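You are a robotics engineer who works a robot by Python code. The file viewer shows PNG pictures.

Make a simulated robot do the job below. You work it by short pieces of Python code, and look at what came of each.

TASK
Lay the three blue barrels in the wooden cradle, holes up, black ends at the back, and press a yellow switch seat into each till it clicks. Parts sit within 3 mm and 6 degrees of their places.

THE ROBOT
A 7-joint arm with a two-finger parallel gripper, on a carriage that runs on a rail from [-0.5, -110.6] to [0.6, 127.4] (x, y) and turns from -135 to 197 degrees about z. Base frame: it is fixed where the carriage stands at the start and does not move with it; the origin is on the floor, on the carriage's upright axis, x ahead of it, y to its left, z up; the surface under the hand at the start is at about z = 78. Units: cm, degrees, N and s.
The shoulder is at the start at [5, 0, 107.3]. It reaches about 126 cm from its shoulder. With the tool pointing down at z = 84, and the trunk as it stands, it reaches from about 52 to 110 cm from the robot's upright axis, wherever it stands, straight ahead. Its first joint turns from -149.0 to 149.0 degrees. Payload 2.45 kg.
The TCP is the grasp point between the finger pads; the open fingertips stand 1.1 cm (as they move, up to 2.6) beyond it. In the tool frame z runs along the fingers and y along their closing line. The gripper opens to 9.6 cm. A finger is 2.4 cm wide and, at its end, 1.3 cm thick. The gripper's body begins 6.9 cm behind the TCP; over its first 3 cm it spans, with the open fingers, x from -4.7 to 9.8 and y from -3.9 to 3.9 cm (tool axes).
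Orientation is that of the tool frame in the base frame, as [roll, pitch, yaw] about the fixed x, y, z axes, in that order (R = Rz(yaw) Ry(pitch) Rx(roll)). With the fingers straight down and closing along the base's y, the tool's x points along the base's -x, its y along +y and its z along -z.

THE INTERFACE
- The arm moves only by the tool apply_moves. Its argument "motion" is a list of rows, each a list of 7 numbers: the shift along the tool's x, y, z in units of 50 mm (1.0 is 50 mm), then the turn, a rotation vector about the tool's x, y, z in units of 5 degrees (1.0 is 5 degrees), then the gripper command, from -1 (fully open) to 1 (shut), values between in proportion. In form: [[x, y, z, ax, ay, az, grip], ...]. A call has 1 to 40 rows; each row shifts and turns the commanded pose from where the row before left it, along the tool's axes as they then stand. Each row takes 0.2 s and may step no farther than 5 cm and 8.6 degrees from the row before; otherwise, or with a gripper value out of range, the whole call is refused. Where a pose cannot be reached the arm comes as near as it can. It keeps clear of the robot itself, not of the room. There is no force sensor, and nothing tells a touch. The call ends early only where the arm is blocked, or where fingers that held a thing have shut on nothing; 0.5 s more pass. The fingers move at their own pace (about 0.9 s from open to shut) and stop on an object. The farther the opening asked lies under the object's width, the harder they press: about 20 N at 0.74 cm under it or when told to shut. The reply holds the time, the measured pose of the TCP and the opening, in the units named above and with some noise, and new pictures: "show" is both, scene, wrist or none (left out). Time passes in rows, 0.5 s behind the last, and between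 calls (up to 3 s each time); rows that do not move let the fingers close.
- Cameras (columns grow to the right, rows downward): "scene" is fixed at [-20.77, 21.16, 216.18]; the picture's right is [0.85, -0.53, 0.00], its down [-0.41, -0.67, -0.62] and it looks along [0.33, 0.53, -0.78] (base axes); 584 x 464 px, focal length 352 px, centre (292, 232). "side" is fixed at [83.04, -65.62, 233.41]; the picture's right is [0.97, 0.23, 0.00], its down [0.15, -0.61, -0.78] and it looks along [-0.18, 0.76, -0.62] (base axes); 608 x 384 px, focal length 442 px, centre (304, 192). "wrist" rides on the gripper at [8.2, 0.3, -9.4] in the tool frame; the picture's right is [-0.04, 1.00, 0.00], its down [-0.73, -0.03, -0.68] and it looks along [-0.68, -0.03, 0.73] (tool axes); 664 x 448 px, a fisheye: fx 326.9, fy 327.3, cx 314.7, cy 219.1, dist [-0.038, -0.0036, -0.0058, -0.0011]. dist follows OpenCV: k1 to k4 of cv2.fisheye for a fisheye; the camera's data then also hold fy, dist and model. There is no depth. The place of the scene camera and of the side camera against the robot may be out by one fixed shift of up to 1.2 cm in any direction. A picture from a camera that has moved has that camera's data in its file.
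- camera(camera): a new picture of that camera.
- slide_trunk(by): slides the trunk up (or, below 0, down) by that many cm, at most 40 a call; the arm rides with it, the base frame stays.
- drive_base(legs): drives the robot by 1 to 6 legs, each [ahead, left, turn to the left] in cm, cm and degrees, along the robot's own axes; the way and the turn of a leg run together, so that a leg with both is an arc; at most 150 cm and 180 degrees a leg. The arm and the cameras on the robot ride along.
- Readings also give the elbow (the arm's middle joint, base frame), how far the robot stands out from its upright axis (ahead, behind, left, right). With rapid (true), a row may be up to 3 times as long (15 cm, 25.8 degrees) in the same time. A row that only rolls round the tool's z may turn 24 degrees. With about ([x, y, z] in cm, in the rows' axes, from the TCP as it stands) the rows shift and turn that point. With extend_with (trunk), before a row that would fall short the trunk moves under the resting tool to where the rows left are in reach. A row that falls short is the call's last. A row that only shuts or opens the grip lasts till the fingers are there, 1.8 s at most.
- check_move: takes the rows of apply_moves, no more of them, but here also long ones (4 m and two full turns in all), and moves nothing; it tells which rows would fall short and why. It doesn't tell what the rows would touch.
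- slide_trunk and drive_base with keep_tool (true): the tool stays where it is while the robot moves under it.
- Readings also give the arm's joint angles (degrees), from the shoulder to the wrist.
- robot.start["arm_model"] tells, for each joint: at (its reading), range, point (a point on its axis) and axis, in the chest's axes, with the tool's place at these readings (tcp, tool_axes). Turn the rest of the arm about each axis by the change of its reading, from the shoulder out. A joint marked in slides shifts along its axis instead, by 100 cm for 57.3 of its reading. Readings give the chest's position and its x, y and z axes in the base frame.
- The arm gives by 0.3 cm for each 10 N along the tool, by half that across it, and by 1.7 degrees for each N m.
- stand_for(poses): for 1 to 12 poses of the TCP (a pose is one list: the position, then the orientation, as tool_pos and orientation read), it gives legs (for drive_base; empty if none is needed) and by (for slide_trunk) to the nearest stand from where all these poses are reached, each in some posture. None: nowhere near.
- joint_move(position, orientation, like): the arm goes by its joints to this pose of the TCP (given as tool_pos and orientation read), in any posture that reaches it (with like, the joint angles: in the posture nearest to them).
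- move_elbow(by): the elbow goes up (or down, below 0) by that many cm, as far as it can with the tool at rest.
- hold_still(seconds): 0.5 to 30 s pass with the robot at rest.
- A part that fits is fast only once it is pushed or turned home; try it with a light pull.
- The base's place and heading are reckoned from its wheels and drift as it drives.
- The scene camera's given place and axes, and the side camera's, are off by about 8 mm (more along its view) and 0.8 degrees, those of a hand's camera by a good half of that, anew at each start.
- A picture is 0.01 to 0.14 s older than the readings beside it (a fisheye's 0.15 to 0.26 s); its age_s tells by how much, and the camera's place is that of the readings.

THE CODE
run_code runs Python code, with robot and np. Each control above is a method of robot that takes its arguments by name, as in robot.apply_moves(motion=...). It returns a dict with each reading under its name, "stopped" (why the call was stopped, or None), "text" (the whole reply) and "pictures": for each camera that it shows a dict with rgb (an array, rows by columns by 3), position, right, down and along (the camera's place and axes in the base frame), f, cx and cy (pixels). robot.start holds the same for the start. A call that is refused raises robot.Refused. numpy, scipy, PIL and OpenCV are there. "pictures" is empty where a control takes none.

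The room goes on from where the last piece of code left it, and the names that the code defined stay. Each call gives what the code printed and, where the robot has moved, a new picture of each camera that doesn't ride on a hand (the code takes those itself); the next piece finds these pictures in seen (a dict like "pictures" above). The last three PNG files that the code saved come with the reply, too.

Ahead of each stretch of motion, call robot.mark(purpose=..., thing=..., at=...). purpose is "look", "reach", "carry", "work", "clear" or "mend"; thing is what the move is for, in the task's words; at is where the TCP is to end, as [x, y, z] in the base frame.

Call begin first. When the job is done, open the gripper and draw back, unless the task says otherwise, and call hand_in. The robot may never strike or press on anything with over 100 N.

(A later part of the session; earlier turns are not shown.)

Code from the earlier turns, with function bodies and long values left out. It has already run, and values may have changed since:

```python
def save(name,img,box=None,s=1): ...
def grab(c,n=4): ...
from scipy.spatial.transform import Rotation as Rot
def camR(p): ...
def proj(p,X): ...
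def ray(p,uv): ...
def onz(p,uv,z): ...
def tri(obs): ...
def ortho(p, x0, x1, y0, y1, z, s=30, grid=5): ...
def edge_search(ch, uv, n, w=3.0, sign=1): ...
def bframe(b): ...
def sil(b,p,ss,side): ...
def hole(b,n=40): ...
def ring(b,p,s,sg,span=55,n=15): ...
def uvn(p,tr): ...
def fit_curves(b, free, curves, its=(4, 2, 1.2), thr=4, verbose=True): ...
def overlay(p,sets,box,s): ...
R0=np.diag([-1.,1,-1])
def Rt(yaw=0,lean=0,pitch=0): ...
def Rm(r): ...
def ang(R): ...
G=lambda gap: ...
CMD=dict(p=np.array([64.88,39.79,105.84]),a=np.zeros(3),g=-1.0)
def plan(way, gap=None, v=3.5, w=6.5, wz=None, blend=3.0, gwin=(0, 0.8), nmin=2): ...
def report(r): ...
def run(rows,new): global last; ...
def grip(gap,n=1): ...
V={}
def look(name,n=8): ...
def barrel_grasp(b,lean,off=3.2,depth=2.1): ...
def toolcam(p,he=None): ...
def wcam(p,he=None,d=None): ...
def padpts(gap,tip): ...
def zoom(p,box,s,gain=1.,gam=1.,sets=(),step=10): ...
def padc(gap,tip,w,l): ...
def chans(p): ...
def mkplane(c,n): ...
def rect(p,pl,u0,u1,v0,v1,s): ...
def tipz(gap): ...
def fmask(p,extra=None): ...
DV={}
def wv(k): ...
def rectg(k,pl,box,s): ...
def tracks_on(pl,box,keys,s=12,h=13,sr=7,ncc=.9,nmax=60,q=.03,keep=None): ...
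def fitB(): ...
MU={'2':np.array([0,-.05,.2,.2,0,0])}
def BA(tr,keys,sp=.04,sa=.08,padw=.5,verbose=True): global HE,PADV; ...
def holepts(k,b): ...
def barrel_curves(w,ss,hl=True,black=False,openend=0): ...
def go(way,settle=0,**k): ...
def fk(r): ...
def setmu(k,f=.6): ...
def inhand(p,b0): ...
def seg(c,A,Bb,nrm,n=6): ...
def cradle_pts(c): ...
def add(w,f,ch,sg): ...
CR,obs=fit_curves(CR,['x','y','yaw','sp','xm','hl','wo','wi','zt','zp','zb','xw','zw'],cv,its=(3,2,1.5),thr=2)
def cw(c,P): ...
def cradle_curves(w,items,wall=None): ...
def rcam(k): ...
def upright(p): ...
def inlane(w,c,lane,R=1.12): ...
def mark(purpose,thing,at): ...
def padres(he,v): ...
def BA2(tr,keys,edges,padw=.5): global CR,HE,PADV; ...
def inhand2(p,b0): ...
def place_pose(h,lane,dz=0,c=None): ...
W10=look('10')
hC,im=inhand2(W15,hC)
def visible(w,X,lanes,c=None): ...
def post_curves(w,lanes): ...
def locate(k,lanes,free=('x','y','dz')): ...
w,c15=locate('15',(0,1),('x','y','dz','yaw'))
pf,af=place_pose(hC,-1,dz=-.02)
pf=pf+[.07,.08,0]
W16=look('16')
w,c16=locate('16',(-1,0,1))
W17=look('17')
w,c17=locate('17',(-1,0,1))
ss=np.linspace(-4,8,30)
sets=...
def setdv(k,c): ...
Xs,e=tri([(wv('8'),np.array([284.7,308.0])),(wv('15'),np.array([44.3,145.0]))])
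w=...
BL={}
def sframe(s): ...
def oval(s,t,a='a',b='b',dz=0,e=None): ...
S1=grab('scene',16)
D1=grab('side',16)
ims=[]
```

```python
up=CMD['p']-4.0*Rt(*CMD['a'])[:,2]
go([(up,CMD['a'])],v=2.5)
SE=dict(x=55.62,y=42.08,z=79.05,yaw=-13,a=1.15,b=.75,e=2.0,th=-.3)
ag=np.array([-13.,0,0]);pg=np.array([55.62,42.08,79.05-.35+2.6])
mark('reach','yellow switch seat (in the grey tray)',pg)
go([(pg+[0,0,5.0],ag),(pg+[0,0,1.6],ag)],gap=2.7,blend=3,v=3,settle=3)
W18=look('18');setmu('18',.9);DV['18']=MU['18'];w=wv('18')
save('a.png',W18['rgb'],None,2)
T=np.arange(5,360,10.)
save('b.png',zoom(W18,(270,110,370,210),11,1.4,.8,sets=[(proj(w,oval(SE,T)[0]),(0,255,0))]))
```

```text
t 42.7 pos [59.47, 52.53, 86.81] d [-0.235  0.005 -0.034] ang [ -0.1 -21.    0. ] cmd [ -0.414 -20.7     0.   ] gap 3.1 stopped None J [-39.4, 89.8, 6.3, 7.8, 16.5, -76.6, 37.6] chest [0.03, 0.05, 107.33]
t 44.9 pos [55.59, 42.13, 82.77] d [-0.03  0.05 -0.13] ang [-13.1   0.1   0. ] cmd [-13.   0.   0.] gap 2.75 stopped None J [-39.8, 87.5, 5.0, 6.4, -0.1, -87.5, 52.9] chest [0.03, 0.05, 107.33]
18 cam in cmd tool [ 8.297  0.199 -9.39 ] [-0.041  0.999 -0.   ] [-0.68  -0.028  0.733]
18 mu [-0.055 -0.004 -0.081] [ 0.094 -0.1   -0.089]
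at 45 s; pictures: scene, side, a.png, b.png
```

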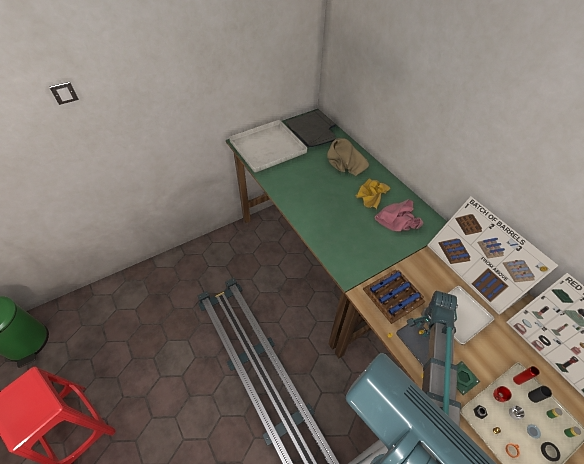

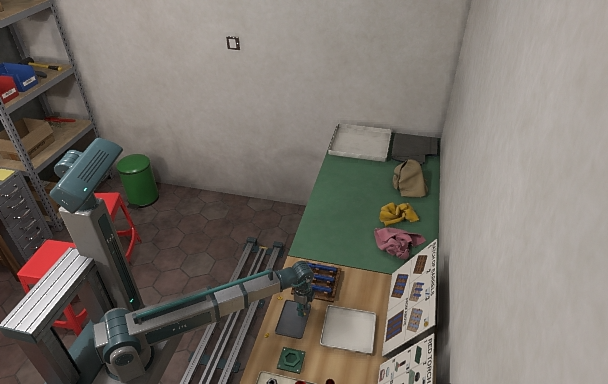

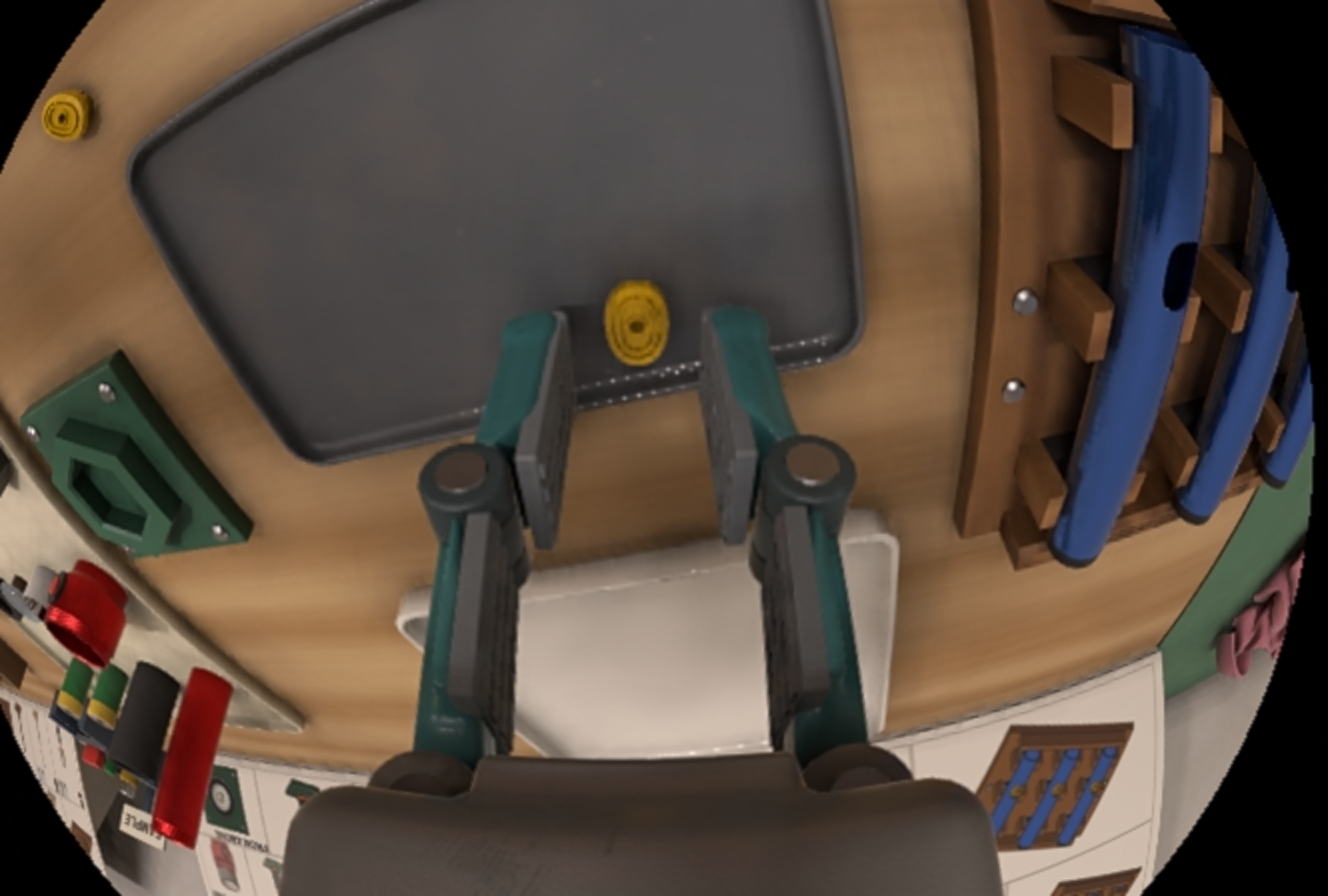

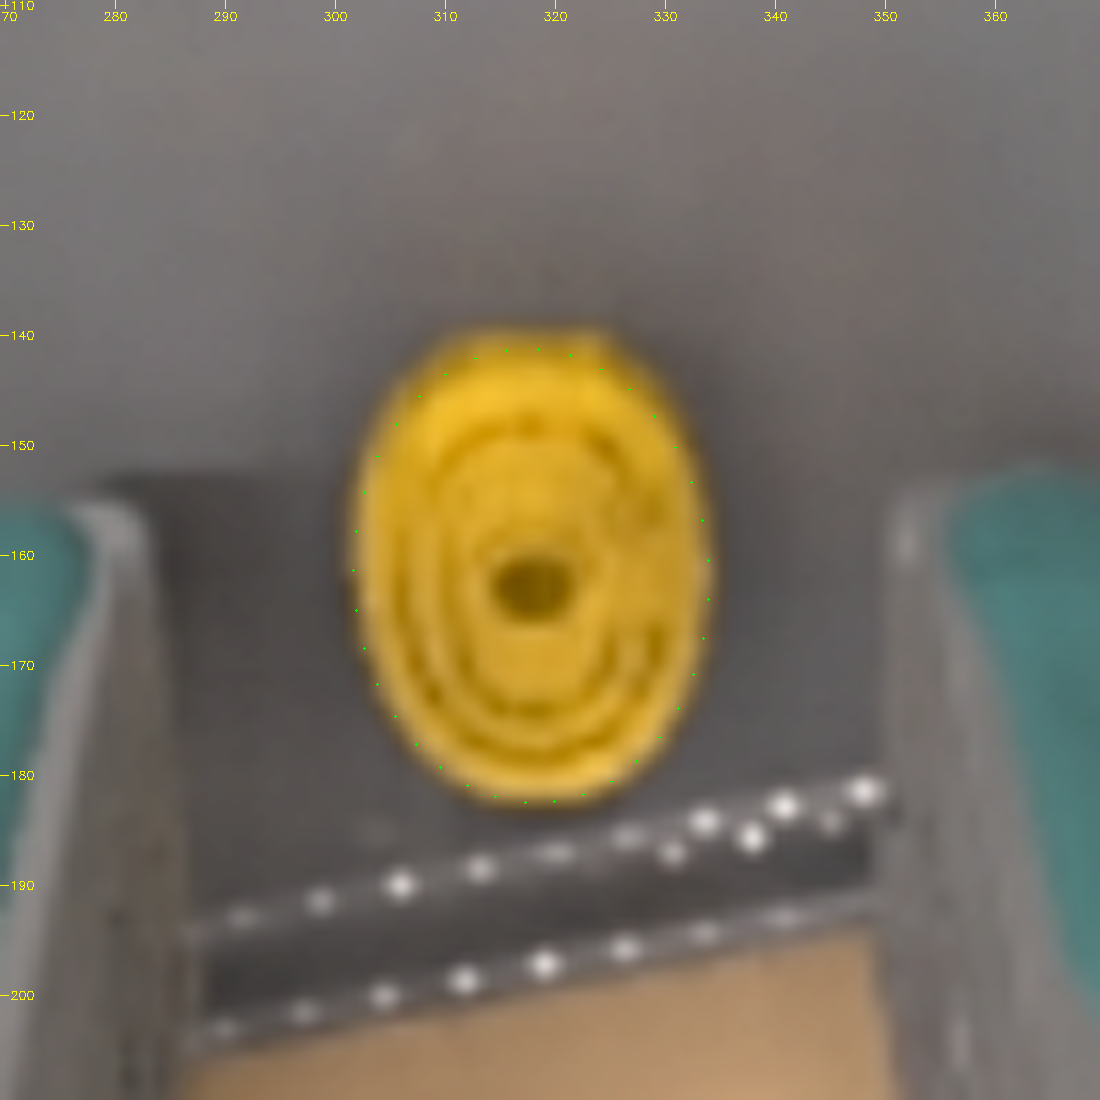

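```python
w,c18=locate('18',(-1,0,1));setdv('18',c18)
V['9']['held']=W10['held'];w,c9=locate('9',(1,));setdv('9',c9)
def chans(p):
    im=p['rgb'].astype(float);return {'lum':im@[.3,.59,.11],'b':im[...,2],'r':im[...,0],'br':im[...,2]-im[...,0],'yel':(im[...,0]+im[...,1])/2-im[...,2]}
def viewaz(s,w):
    c,R=sframe(s);d=R.T@(c-w['position']);return np.degrees(np.arctan2(d[1],d[0]))
cv=[]
for k in('8','9','15','17','18'):
    w=wv(k);az=viewaz(SE,w);cv.append((w,lambda s,az=az:oval(s,az+np.linspace(-85,85,23)),'lum',-1))
SE,obs=fit_curves(SE,['x','y','z','yaw','a','b','e'],cv,its=(3,2,1.5))
print(tri([(wv('8'),np.array([284.7,308.0])),(wv('9'),np.array([281.2,352.5])),(wv('15'),np.array([44.3,145.0])),(wv('17'),np.array([28.3,163.8])),(wv('18'),np.array([317.8,163.0]))]))
ims=[]
for k in('8','9','17','18'):
    u=proj(wv(k),Xs).astype(int);u[0]=max(u[0],26);ims.append(zoom(V[k],(u[0]-26,u[1]-26,u[0]+26,u[1]+26),12,1.6,.6,sets=[(proj(wv(k),oval(SE,T)[0]),(0,255,0)),(proj(wv(k),oval(SE,T,dz=-.2)[0]),(255,0,0)),(proj(wv(k),oval(SE,T,.85,.45,dz=78.4-SE['z'],e=4)[0]),(0,200,255))]))
save('b.png',np.vstack([np.hstack(ims[:2]),np.hstack(ims[2:])]))
save('a.png',np.hstack([zoom(W18,(14,38,58,80),14,1.5,.7),ortho(wv('18'),41,46.88,26,32,78.8,100,grid=1)[:588]]))
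```

```text
18 mu [-0.055 -0.004 -0.081] [ 0.094 -0.1   -0.089]
18 cradle offset [0.089 0.004 0.091] n 81
9 mu [ 0.029 -0.099  0.044] [-0.248 -0.181 -0.205]
9 cradle offset [-0.12   0.223 -0.078] n 145
{'x': 55.595, 'y': 42.082, 'z': 79.054, 'yaw': -14.372, 'a': 1.122, 'b': 0.711, 'e': 2.284, 'th': -0.3} mad 0.23 115
(array([55.613, 42.07 , 79.049]), [array([0.49, 0.41]), array([-0.31, -0.35]), array([ 0.02, -0.21]), array([ 0.34, -0.32]), array([0.03, 0.49])])
at 45 s; pictures: b.png, a.png
```

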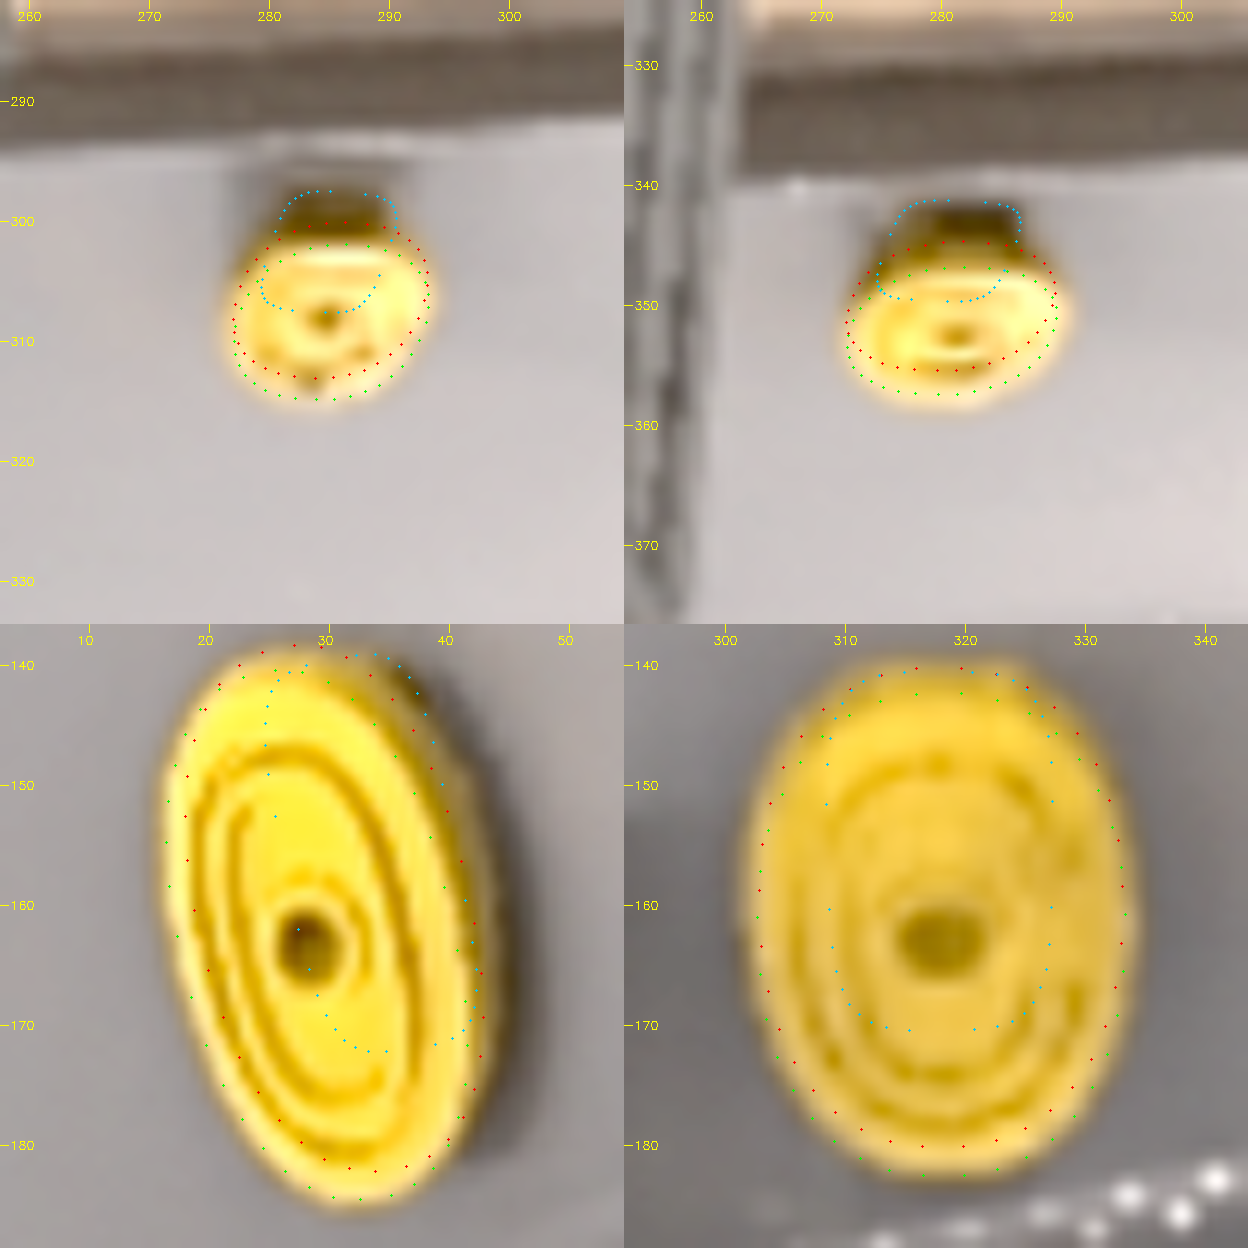

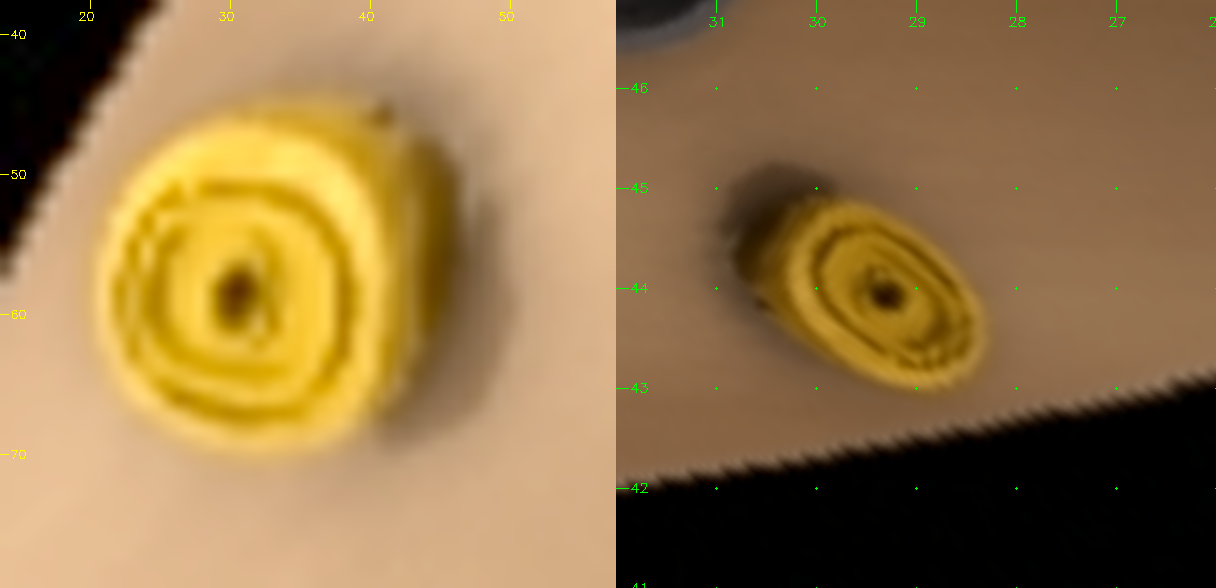

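```python
ag=np.array([-14.2,0,0]);pg=np.array([55.60+.05,42.08,79.05-.33+2.6+.03])
go([(pg,ag)],gap=2.2,v=.8,settle=3)
W19=look('19');w,c19=locate('19',(-1,0,1));setdv('19',c19);w=wv('19')
def seat_curves(s,w,span=88,ch='yel'):
    az=viewaz(s,w);return [(w,lambda s:oval(s,az+np.linspace(-span,span,25)),ch,-1),(w,lambda s:oval(s,az+180+np.r_[np.linspace(-80,-30,7),np.linspace(30,80,7)],dz=-.2),ch,-1)]
for k in('18','19'):
    s_,_=fit_curves(SE,['x','y','yaw','a','b'],seat_curves(SE,wv(k)),its=(3,2,1.5))
def actual(k):
    d=DV[k];return V[k]['cmd']['p']+d[:3],Rot.from_rotvec(d[3:],degrees=True).as_matrix()@Rt(*V[k]['cmd']['a'])
p,R=actual('19');print('seat in tool',R.T@(sframe(s_)[0]-p))
save('b.png',zoom(W19,(270,130,370,230),11,1.4,.8,sets=[(proj(w,oval(s_,T)[0]),(0,255,0))]))
```

```text
t 46.4 pos [55.57, 42.08, 81.28] d [-0.08  0.   -0.07] ang [-14.1   0.1   0. ] cmd [-14.2   0.    0. ] gap 2.25 stopped None J [-39.8, 86.2, 5.0, 6.4, -0.1, -86.2, 54.0] chest [0.03, 0.05, 107.33]
19 cam in cmd tool [ 8.332  0.151 -9.38 ] [-0.039  0.999  0.001] [-0.679 -0.027  0.733]
19 mu [-0.115 -0.041 -0.045] [ 0.064 -0.024  0.044]
19 cradle offset [0.206 0.059 0.044] n 60
{'x': 55.579, 'y': 42.084, 'z': 79.054, 'yaw': -12.943, 'a': 1.103, 'b': 0.719, 'e': 2.284, 'th': -0.3} mad 0.13 39
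{'x': 55.538, 'y': 42.022, 'z': 79.054, 'yaw': -12.735, 'a': 1.117, 'b': 0.713, 'e': 2.284, 'th': -0.3} mad 0.11 39
seat in tool [-0.091  0.021  2.252]
at 46 s; pictures: scene, side, b.png
```

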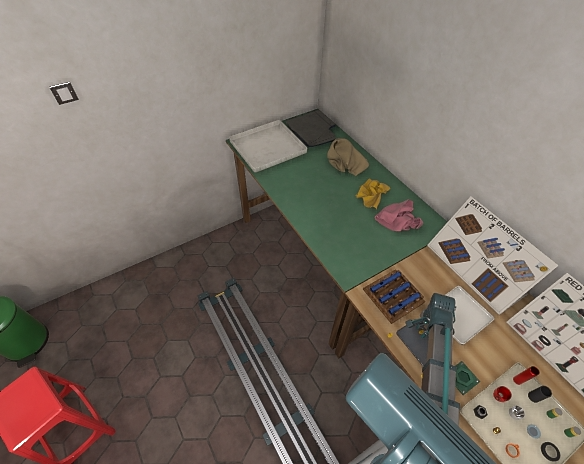

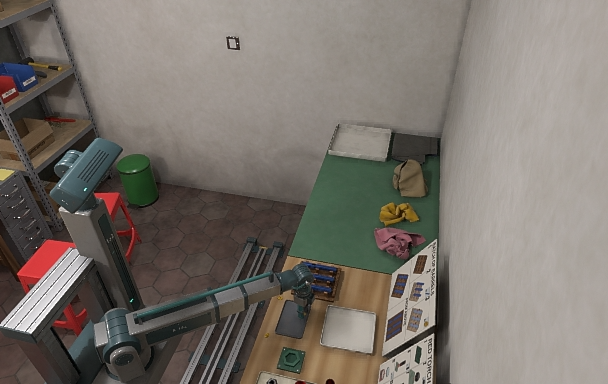

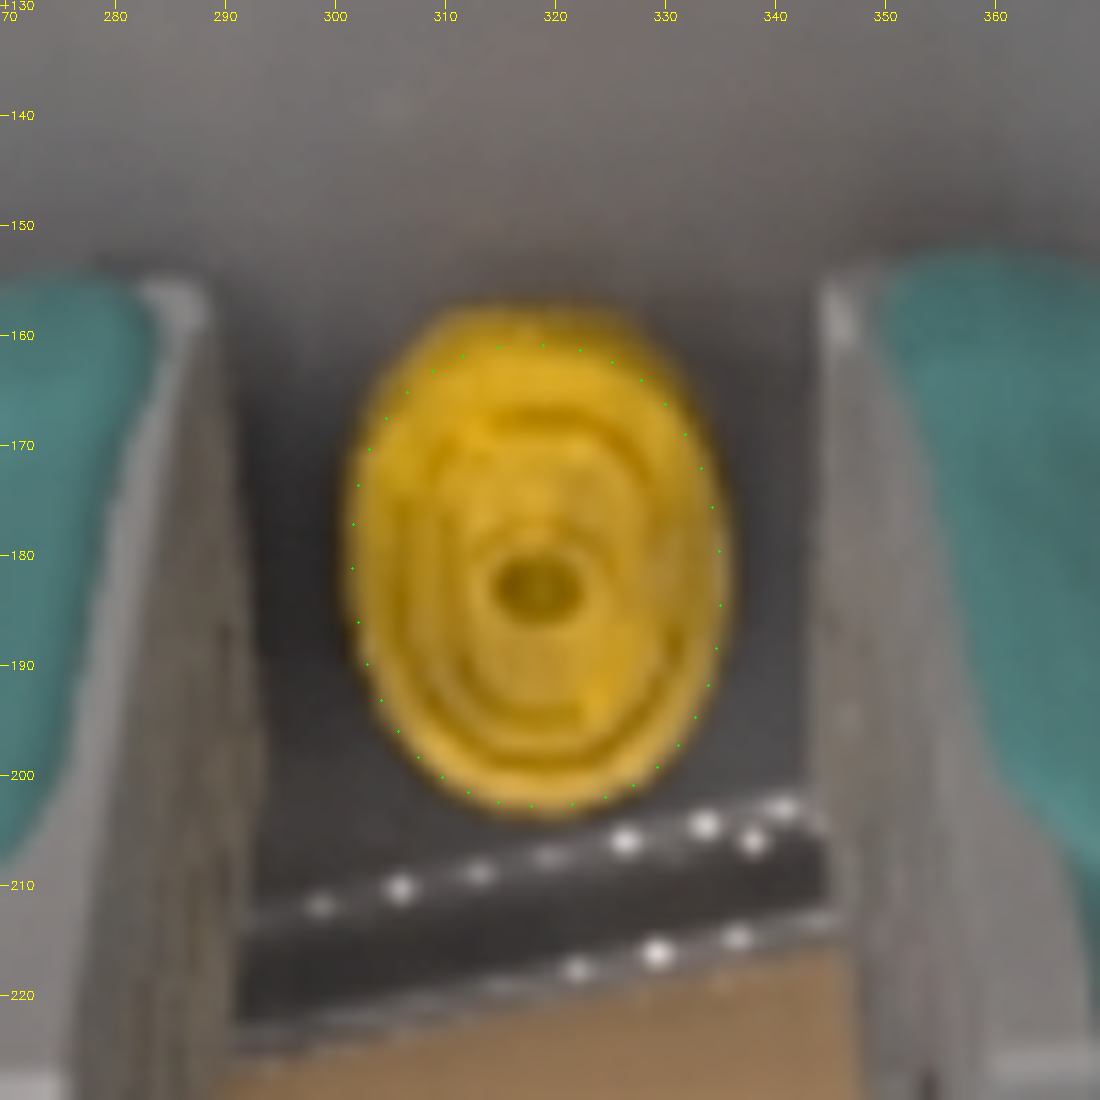

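```python
run([[0,0,0,0,0,0,1.0]],dict(g=1.0))
W20=look('20')
def seat_inhand(p,s0,free=('x','y','yaw','a','b')):
    q=upright(p);s,_=fit_curves(s0,['x','y'],seat_curves(s0,q),its=(6,3),verbose=False)
    s,_=fit_curves(s,list(free),seat_curves(s,q),its=(3,2,1.5))
    return s,zoom(p,(285,140,355,220),9,1.4,.8,sets=[(proj(q,oval(s,T)[0]),(0,255,0))])
s19,i1=seat_inhand(W19,dict(SE,x=.09,y=0,z=-2.25,yaw=0));s20,i2=seat_inhand(W20,s19)
save('a.png',np.hstack([i1,i2]))
```

```text
t 47.2 pos [55.57, 42.07, 81.28] d [-0.08 -0.01 -0.07] ang [-14.1   0.1   0. ] cmd [-14.2   0.    0. ] gap 1.49 stopped None J [-39.8, 86.2, 5.0, 6.4, -0.1, -86.2, 54.0] chest [0.03, 0.05, 107.33]
20 cam in cmd tool [ 8.332  0.151 -9.38 ] [-0.039  0.999  0.001] [-0.679 -0.027  0.733]
{'x': 0.09, 'y': 0.021, 'z': -2.25, 'yaw': 1.522, 'a': 1.115, 'b': 0.713, 'e': 2.284, 'th': -0.3} mad 0.13 39
{'x': 0.096, 'y': -0.01, 'z': -2.25, 'yaw': -0.006, 'a': 1.125, 'b': 0.7, 'e': 2.284, 'th': -0.3} mad 0.09 39
at 47 s; pictures: scene, side, a.png
```

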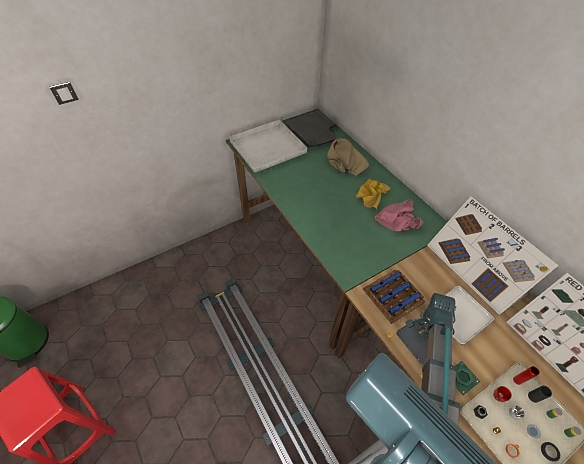

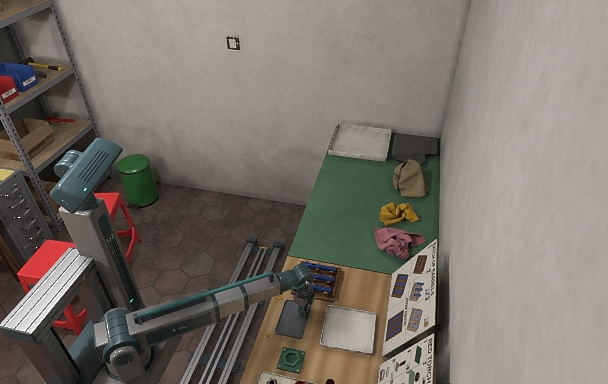

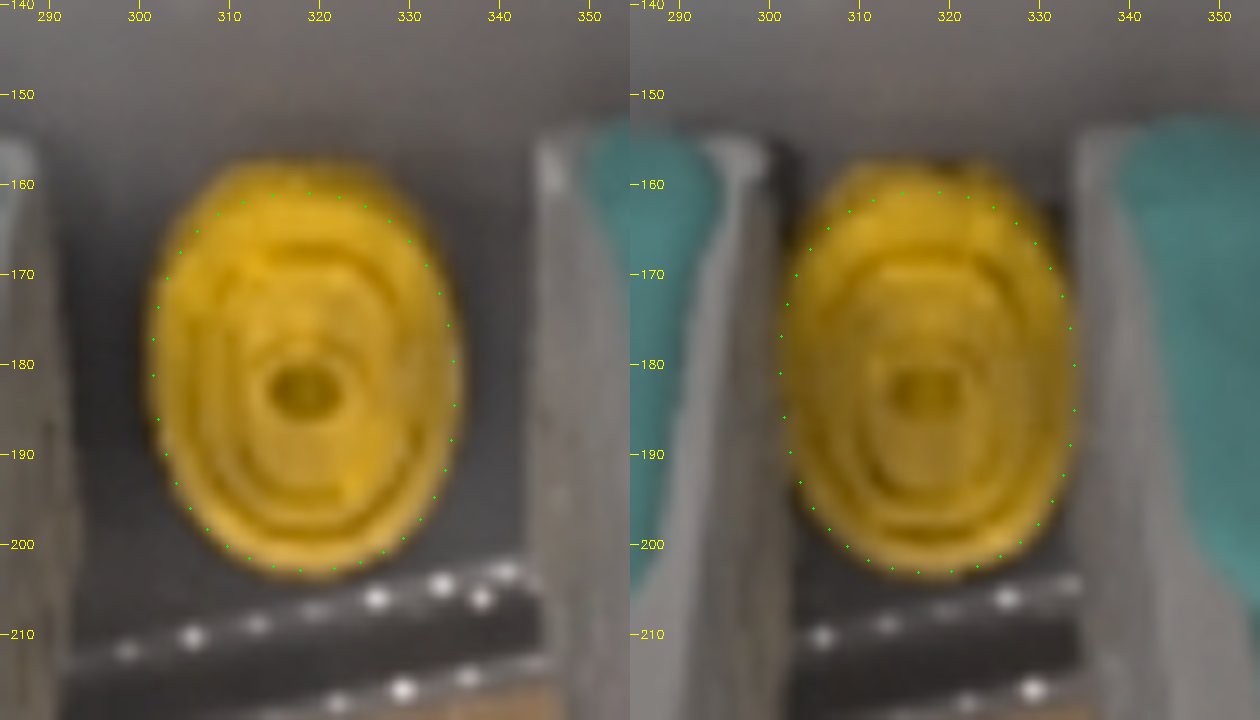

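```python
def holetop(b): c,R=bframe(b);return c+b['hx']*R[:,0]+b['R']*R[:,2]
af=np.array([CR['yaw'],0,0]);H=holetop(BL[1]);H[2]=82.38
ph=H+[0,0,.2]-(Rt(*af)@R0)@sframe(s20)[0];print(H,ph)
mark('carry','yellow switch seat to the hole of the left barrel',ph)
p0=CMD['p'].copy()
go([(np.r_[p0[:2],ph[2]+5],CMD['a']),(ph+[0,0,3.7],af)],blend=4,v=3,settle=3)
W21=look('21');w,c21=locate('21',(-1,0,1));setdv('21',c21)
s21,i1=seat_inhand(W21,s20)
for l,kk in((1,('7','10','12','21')),(0,('12','15','17','21')),(-1,('17','18','21'))):
    b0=inlane(None,CR,l,1.12)
    BL[l],_=fit_curves(BL[l],['x','roll','hl','hw','z'],[(wv(k),hole,'b',1) for k in kk],its=(4,3,2));print(holetop(BL[l]))
b,_=fit_curves(BL[1],['x','roll'],[(wv('21'),hole,'b',1)],its=(4,3,2));print(holetop(b))
save('a.png',zoom(W21,(40,0,420,260),3.5,1.5,sets=[(proj(wv('21'),cradle_pts(CR)),(0,255,0))]+[(proj(wv('21'),hole(BL[l])[0]),(255,0,0)) for l in BL],step=50));save('b.png',i1)
```

```text
[54.651 66.606 82.38 ] [54.555 66.616 84.83 ]
t 50.5 pos [54.42, 66.55, 88.38] d [-0.135 -0.066 -0.15 ] ang [-0.6  0.2  0. ] cmd [-0.414  0.     0.   ] gap 1.49 stopped None J [-53.5, 91.9, 10.0, 11.3, -0.1, -92.1, 54.0] chest [0.03, 0.05, 107.33]
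21 cam in cmd tool [ 8.337  0.284 -9.41 ] [-0.04   0.999  0.001] [-0.678 -0.028  0.734]
21 mu [-0.131 -0.001 -0.08 ] [ 0.03   0.072 -0.048]
21 cradle offset [ 0.145 -0.016 -0.006] n 127
{'x': 0.063, 'y': -0.007, 'z': -2.25, 'yaw': 0.771, 'a': 1.138, 'b': 0.687, 'e': 2.284, 'th': -0.3} mad 0.11 39
{'z': 81.23, 'R': 1.12, 'L': 16.0, 'hx': -2.8, 'hl': 0.937, 'hw': 0.542, 'pitch': 0.0, 'x': 57.441, 'y': 66.585, 'yaw': -0.414, 'roll': -0.541} mad 0.3 200
[54.641 66.595 82.35 ]
{'z': 81.304, 'R': 1.12, 'L': 16.0, 'hx': -2.8, 'hl': 0.915, 'hw': 0.534, 'pitch': 0.0, 'x': 57.326, 'y': 60.587, 'yaw': -0.414, 'roll': 0.566} mad 0.3 200
[54.526 60.618 82.424]
{'z': 81.313, 'R': 1.12, 'L': 16.0, 'hx': -2.8, 'hl': 0.917, 'hw': 0.544, 'pitch': 0.0, 'x': 57.278, 'y': 54.589, 'yaw': -0.414, 'roll': 2.278} mad 0.3 150
[54.478 54.653 82.432]
{'z': 81.23, 'R': 1.12, 'L': 16.0, 'hx': -2.8, 'hl': 0.937, 'hw': 0.542, 'pitch': 0.0, 'x': 57.414, 'y': 66.585, 'yaw': -0.414, 'roll': -1.023} mad 0.2 50
[54.614 66.585 82.35 ]
at 51 s; pictures: scene, side, a.png, b.png
```

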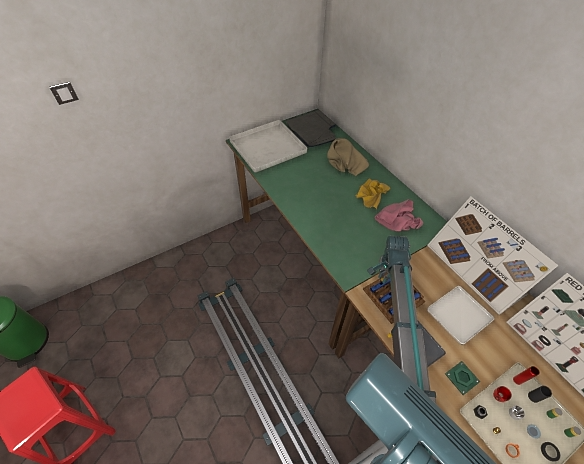

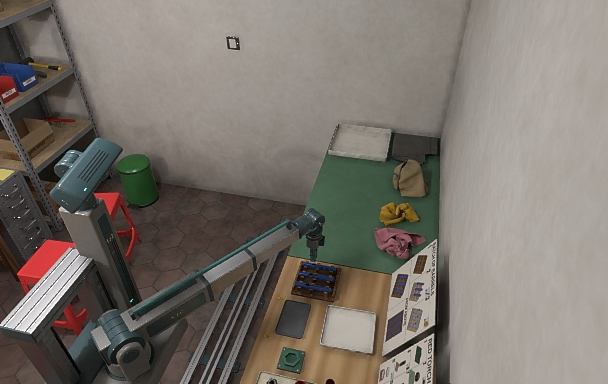

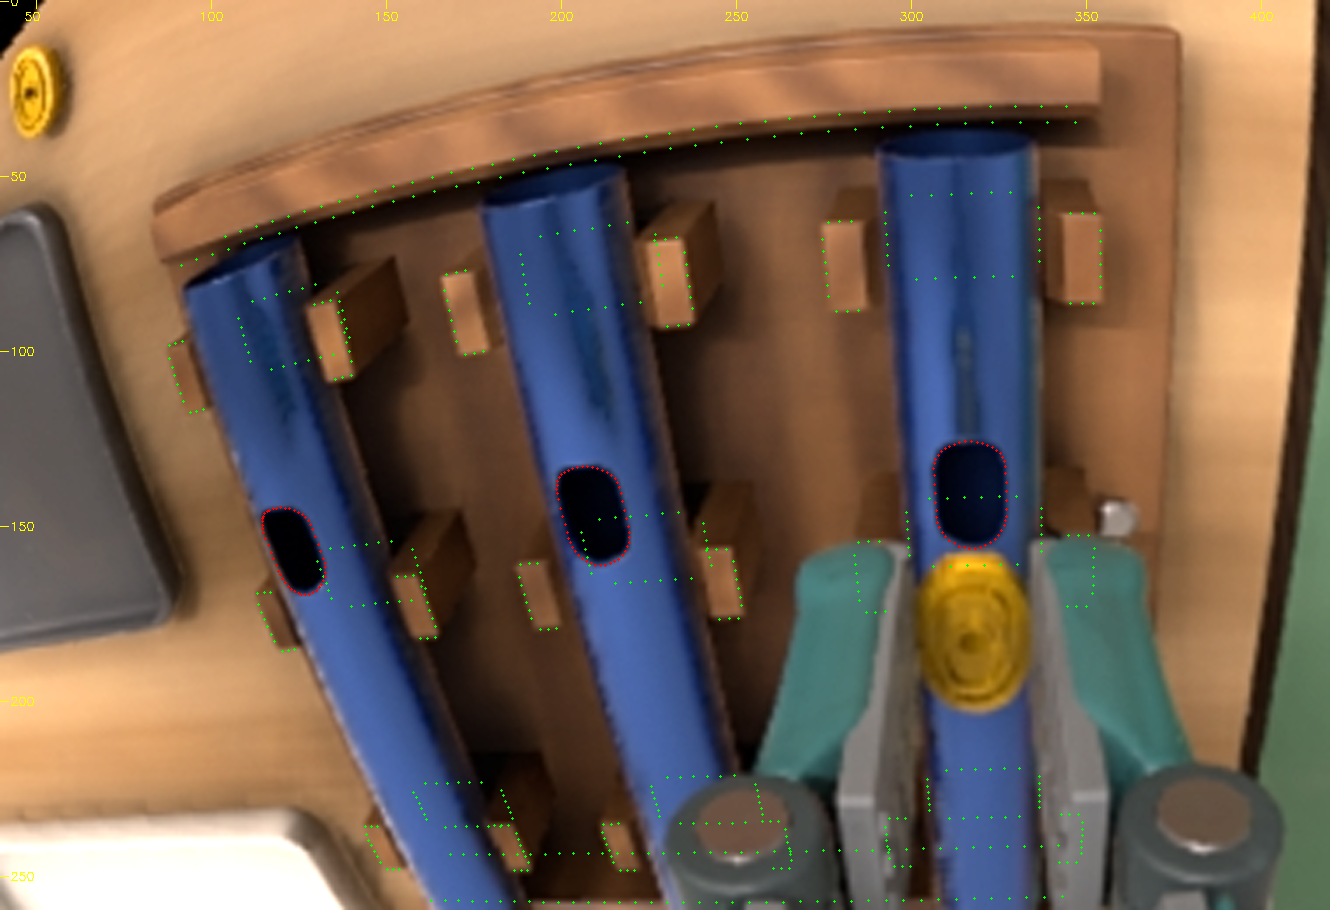

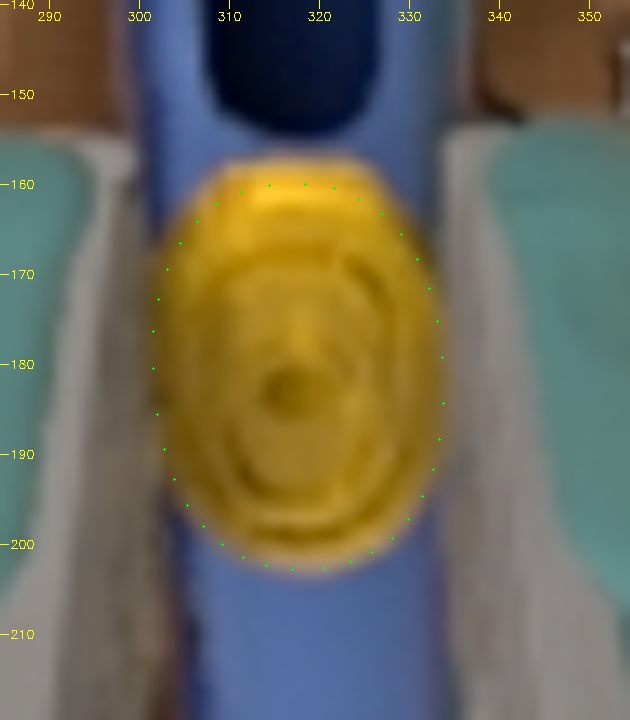

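```python
H=np.array([54.61,66.59,82.38]);SH=dict(s20,x=.085,y=-.008,yaw=.3)
def seat_err(k,H,SH):
    p,R=actual(k);c=p+(R@R0)@(sframe(SH)[0]+[0,0,-.45]);e=c-(H+[0,0,-.25]);print(k,'seat minus home',e,'ang',ang(R));return e
e=seat_err('21',H,SH)
af=np.array([-.5,0,0])
go([(CMD['p']-e+[0,0,.78],af)],v=1.1,settle=3)
W22=look('22');W22['held']=np.array([[x,y,z] for x in(-1.3,1.3) for y in(-1,1) for z in(2,3)]);w,c22=locate('22',(-1,0,1));setdv('22',c22)
e=seat_err('22',H,SH)
def show(k,box=(250,100,390,230),s=8):
    return zoom(V[k],box,s,1.5,.9,sets=[(proj(wv(k),hole(BL[l])[0]),(255,0,0)) for l in BL])
save('a.png',show('22'))
```

```text
21 seat minus home [-0.119  0.035  3.706] ang [-0.462 -0.029  0.072]
t 52.2 pos [54.62, 66.61, 85.61] d [-0.054  0.029  0.006] ang [-0.6  0.1  0. ] cmd [-0.5  0.   0. ] gap 1.49 stopped None J [-53.4, 89.9, 10.0, 11.3, -0.1, -90.0, 54.0] chest [0.03, 0.05, 107.33]
22 cam in cmd tool [ 8.267  0.307 -9.286] [-0.041  0.999  0.003] [-0.678 -0.03   0.735]
22 mu [-0.065  0.053 -0.062] [-0.032  0.11  -0.11 ]
22 cradle offset [ 0.153 -0.07   0.021] n 120
22 seat minus home [-0.009  0.05   0.754] ang [-0.61   0.033  0.11 ]
at 52 s; pictures: scene, side, a.png
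```

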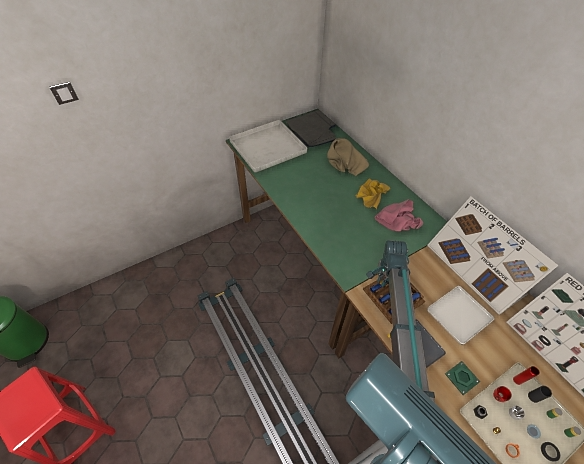

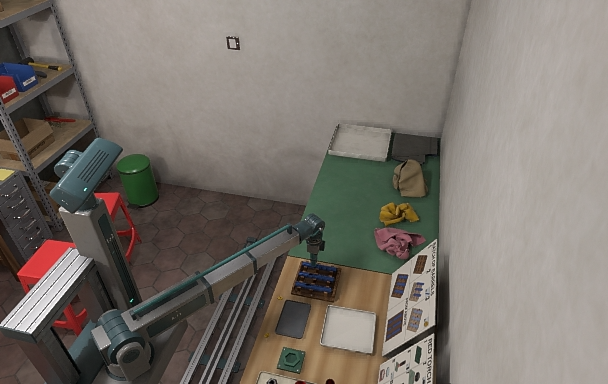

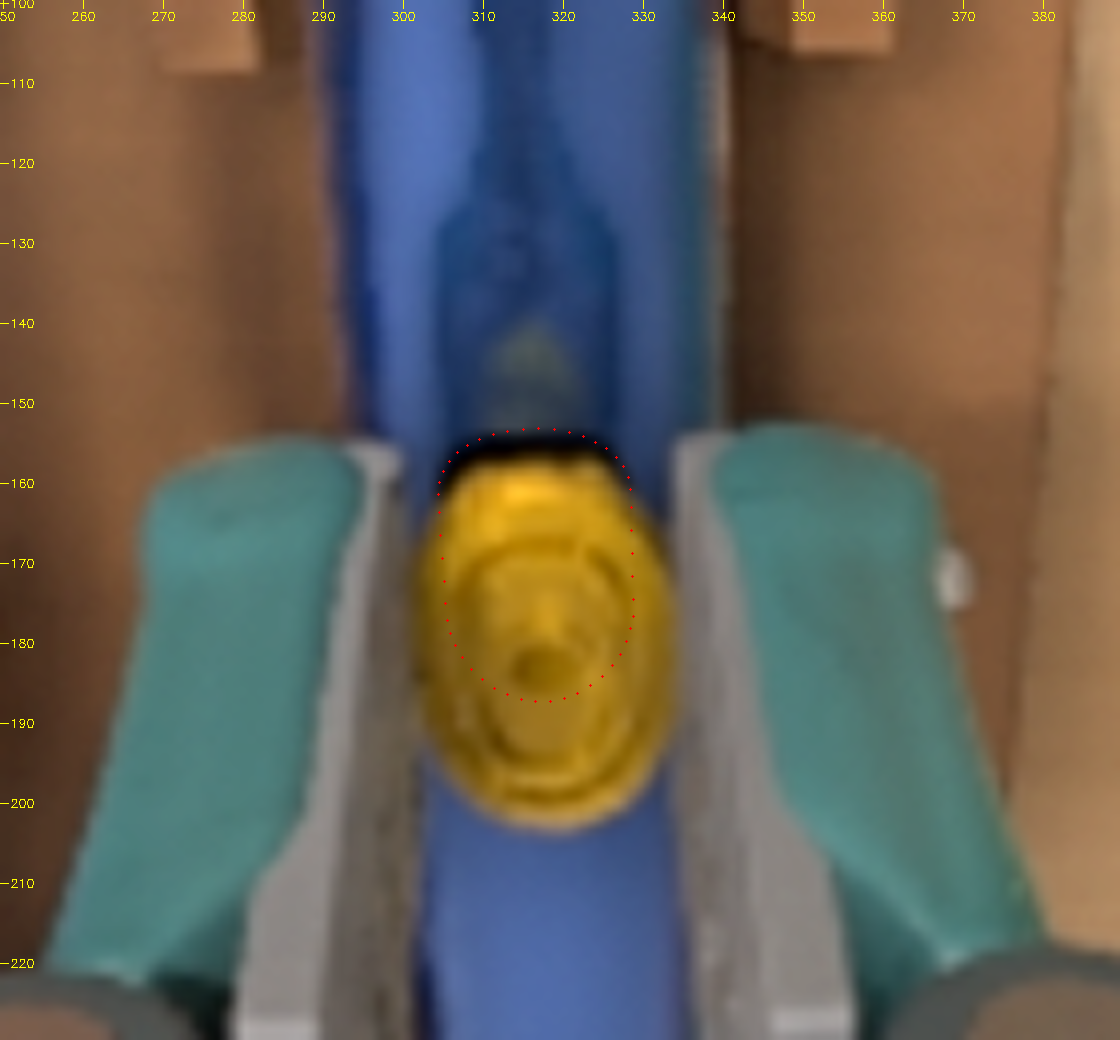

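```python
HELD=W22['held']
def check(k,H,SH):
    p=look(k);p['held']=HELD;w,c=locate(k,(-1,0,1));setdv(k,c);e=seat_err(k,H,SH);s,im=seat_inhand(p,SH);return e,s
pt=CMD['p']-[0,.04,e[2]+.05]
mark('work','press the yellow switch seat into the left barrel',pt-[0,0,.5])
go([(pt,af)],v=.3,settle=2)
e,s=check('23',H,SH)
save('a.png',show('23'))
```

```text
t 53.7 pos [54.57, 66.65, 85.08] d [-0.104  0.109  0.279] ang [-0.6  0.   0. ] cmd [-0.5  0.   0. ] gap 1.49 stopped None J [-53.3, 89.6, 10.0, 11.3, -0.1, -89.6, 53.9] chest [-0.01, -0.0, 107.34]
23 cam in cmd tool [ 8.247  0.297 -9.719] [-0.041  0.999 -0.   ] [-0.679 -0.028  0.734]
23 mu [-0.029  0.076  0.3  ] [ 0.116  0.003 -0.068]
23 cradle offset [ 0.116 -0.036 -0.364] n 116
23 seat minus home [ 0.032 -0.016  0.335] ang [-0.568 -0.116  0.004]
{'x': 0.057, 'y': -0.009, 'z': -2.25, 'yaw': 1.409, 'a': 1.145, 'b': 0.689, 'e': 2.284, 'th': -0.3} mad 0.1 39
at 54 s; pictures: scene, side, a.png
```

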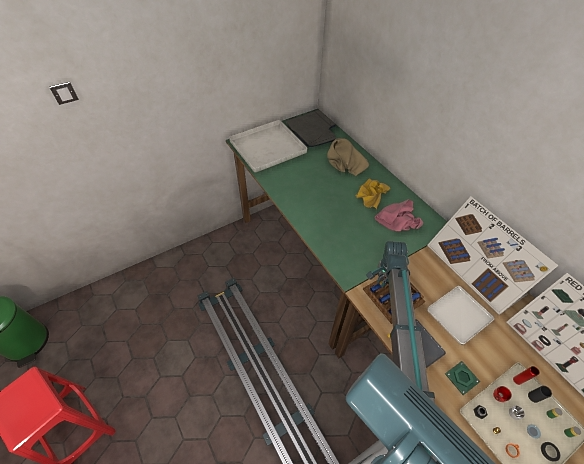

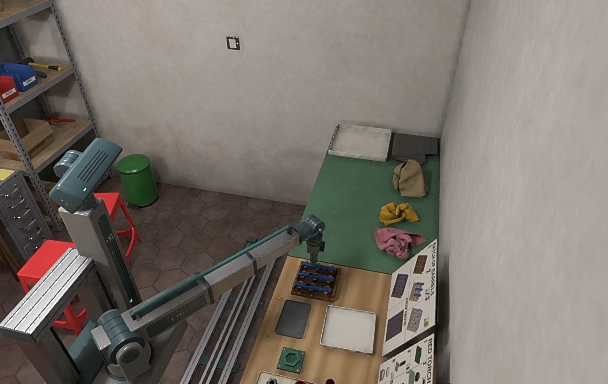

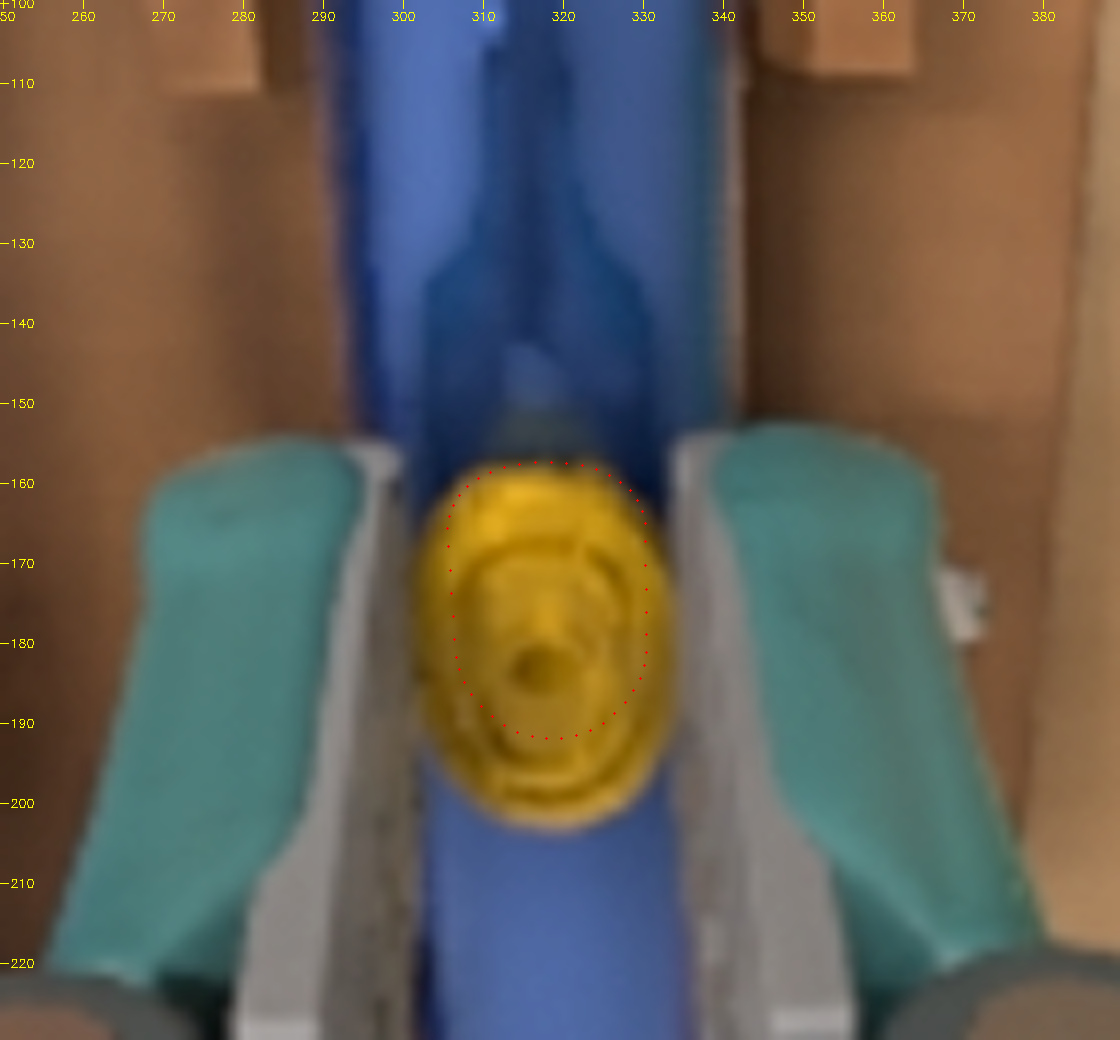

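```python
go([(CMD['p']-[0,0,.38],af)],v=.2,settle=2)
e,s=check('24',H,SH)
save('a.png',show('24'))
```

```text
t 55.0 pos [54.58, 66.62, 85.06] d [-0.094  0.079  0.639] ang [-0.5 -0.1  0.1] cmd [-0.5  0.   0. ] gap 1.49 stopped None J [-53.3, 89.5, 10.0, 11.3, 0.0, -89.5, 53.8] chest [-0.03, -0.11, 107.3]
24 cam in cmd tool [  8.365   0.136 -10.029] [-0.038  0.999 -0.002] [-0.678 -0.024  0.735]
24 mu [-0.081  0.03   0.583] [0.246 0.099 0.071]
24 cradle offset [ 0.125 -0.029 -0.737] n 115
24 seat minus home [ 0.02  -0.017  0.328] ang [-0.429 -0.246  0.101]
{'x': 0.057, 'y': -0.008, 'z': -2.25, 'yaw': 0.884, 'a': 1.152, 'b': 0.681, 'e': 2.284, 'th': -0.3} mad 0.11 39
at 55 s; pictures: scene, side, a.png
```

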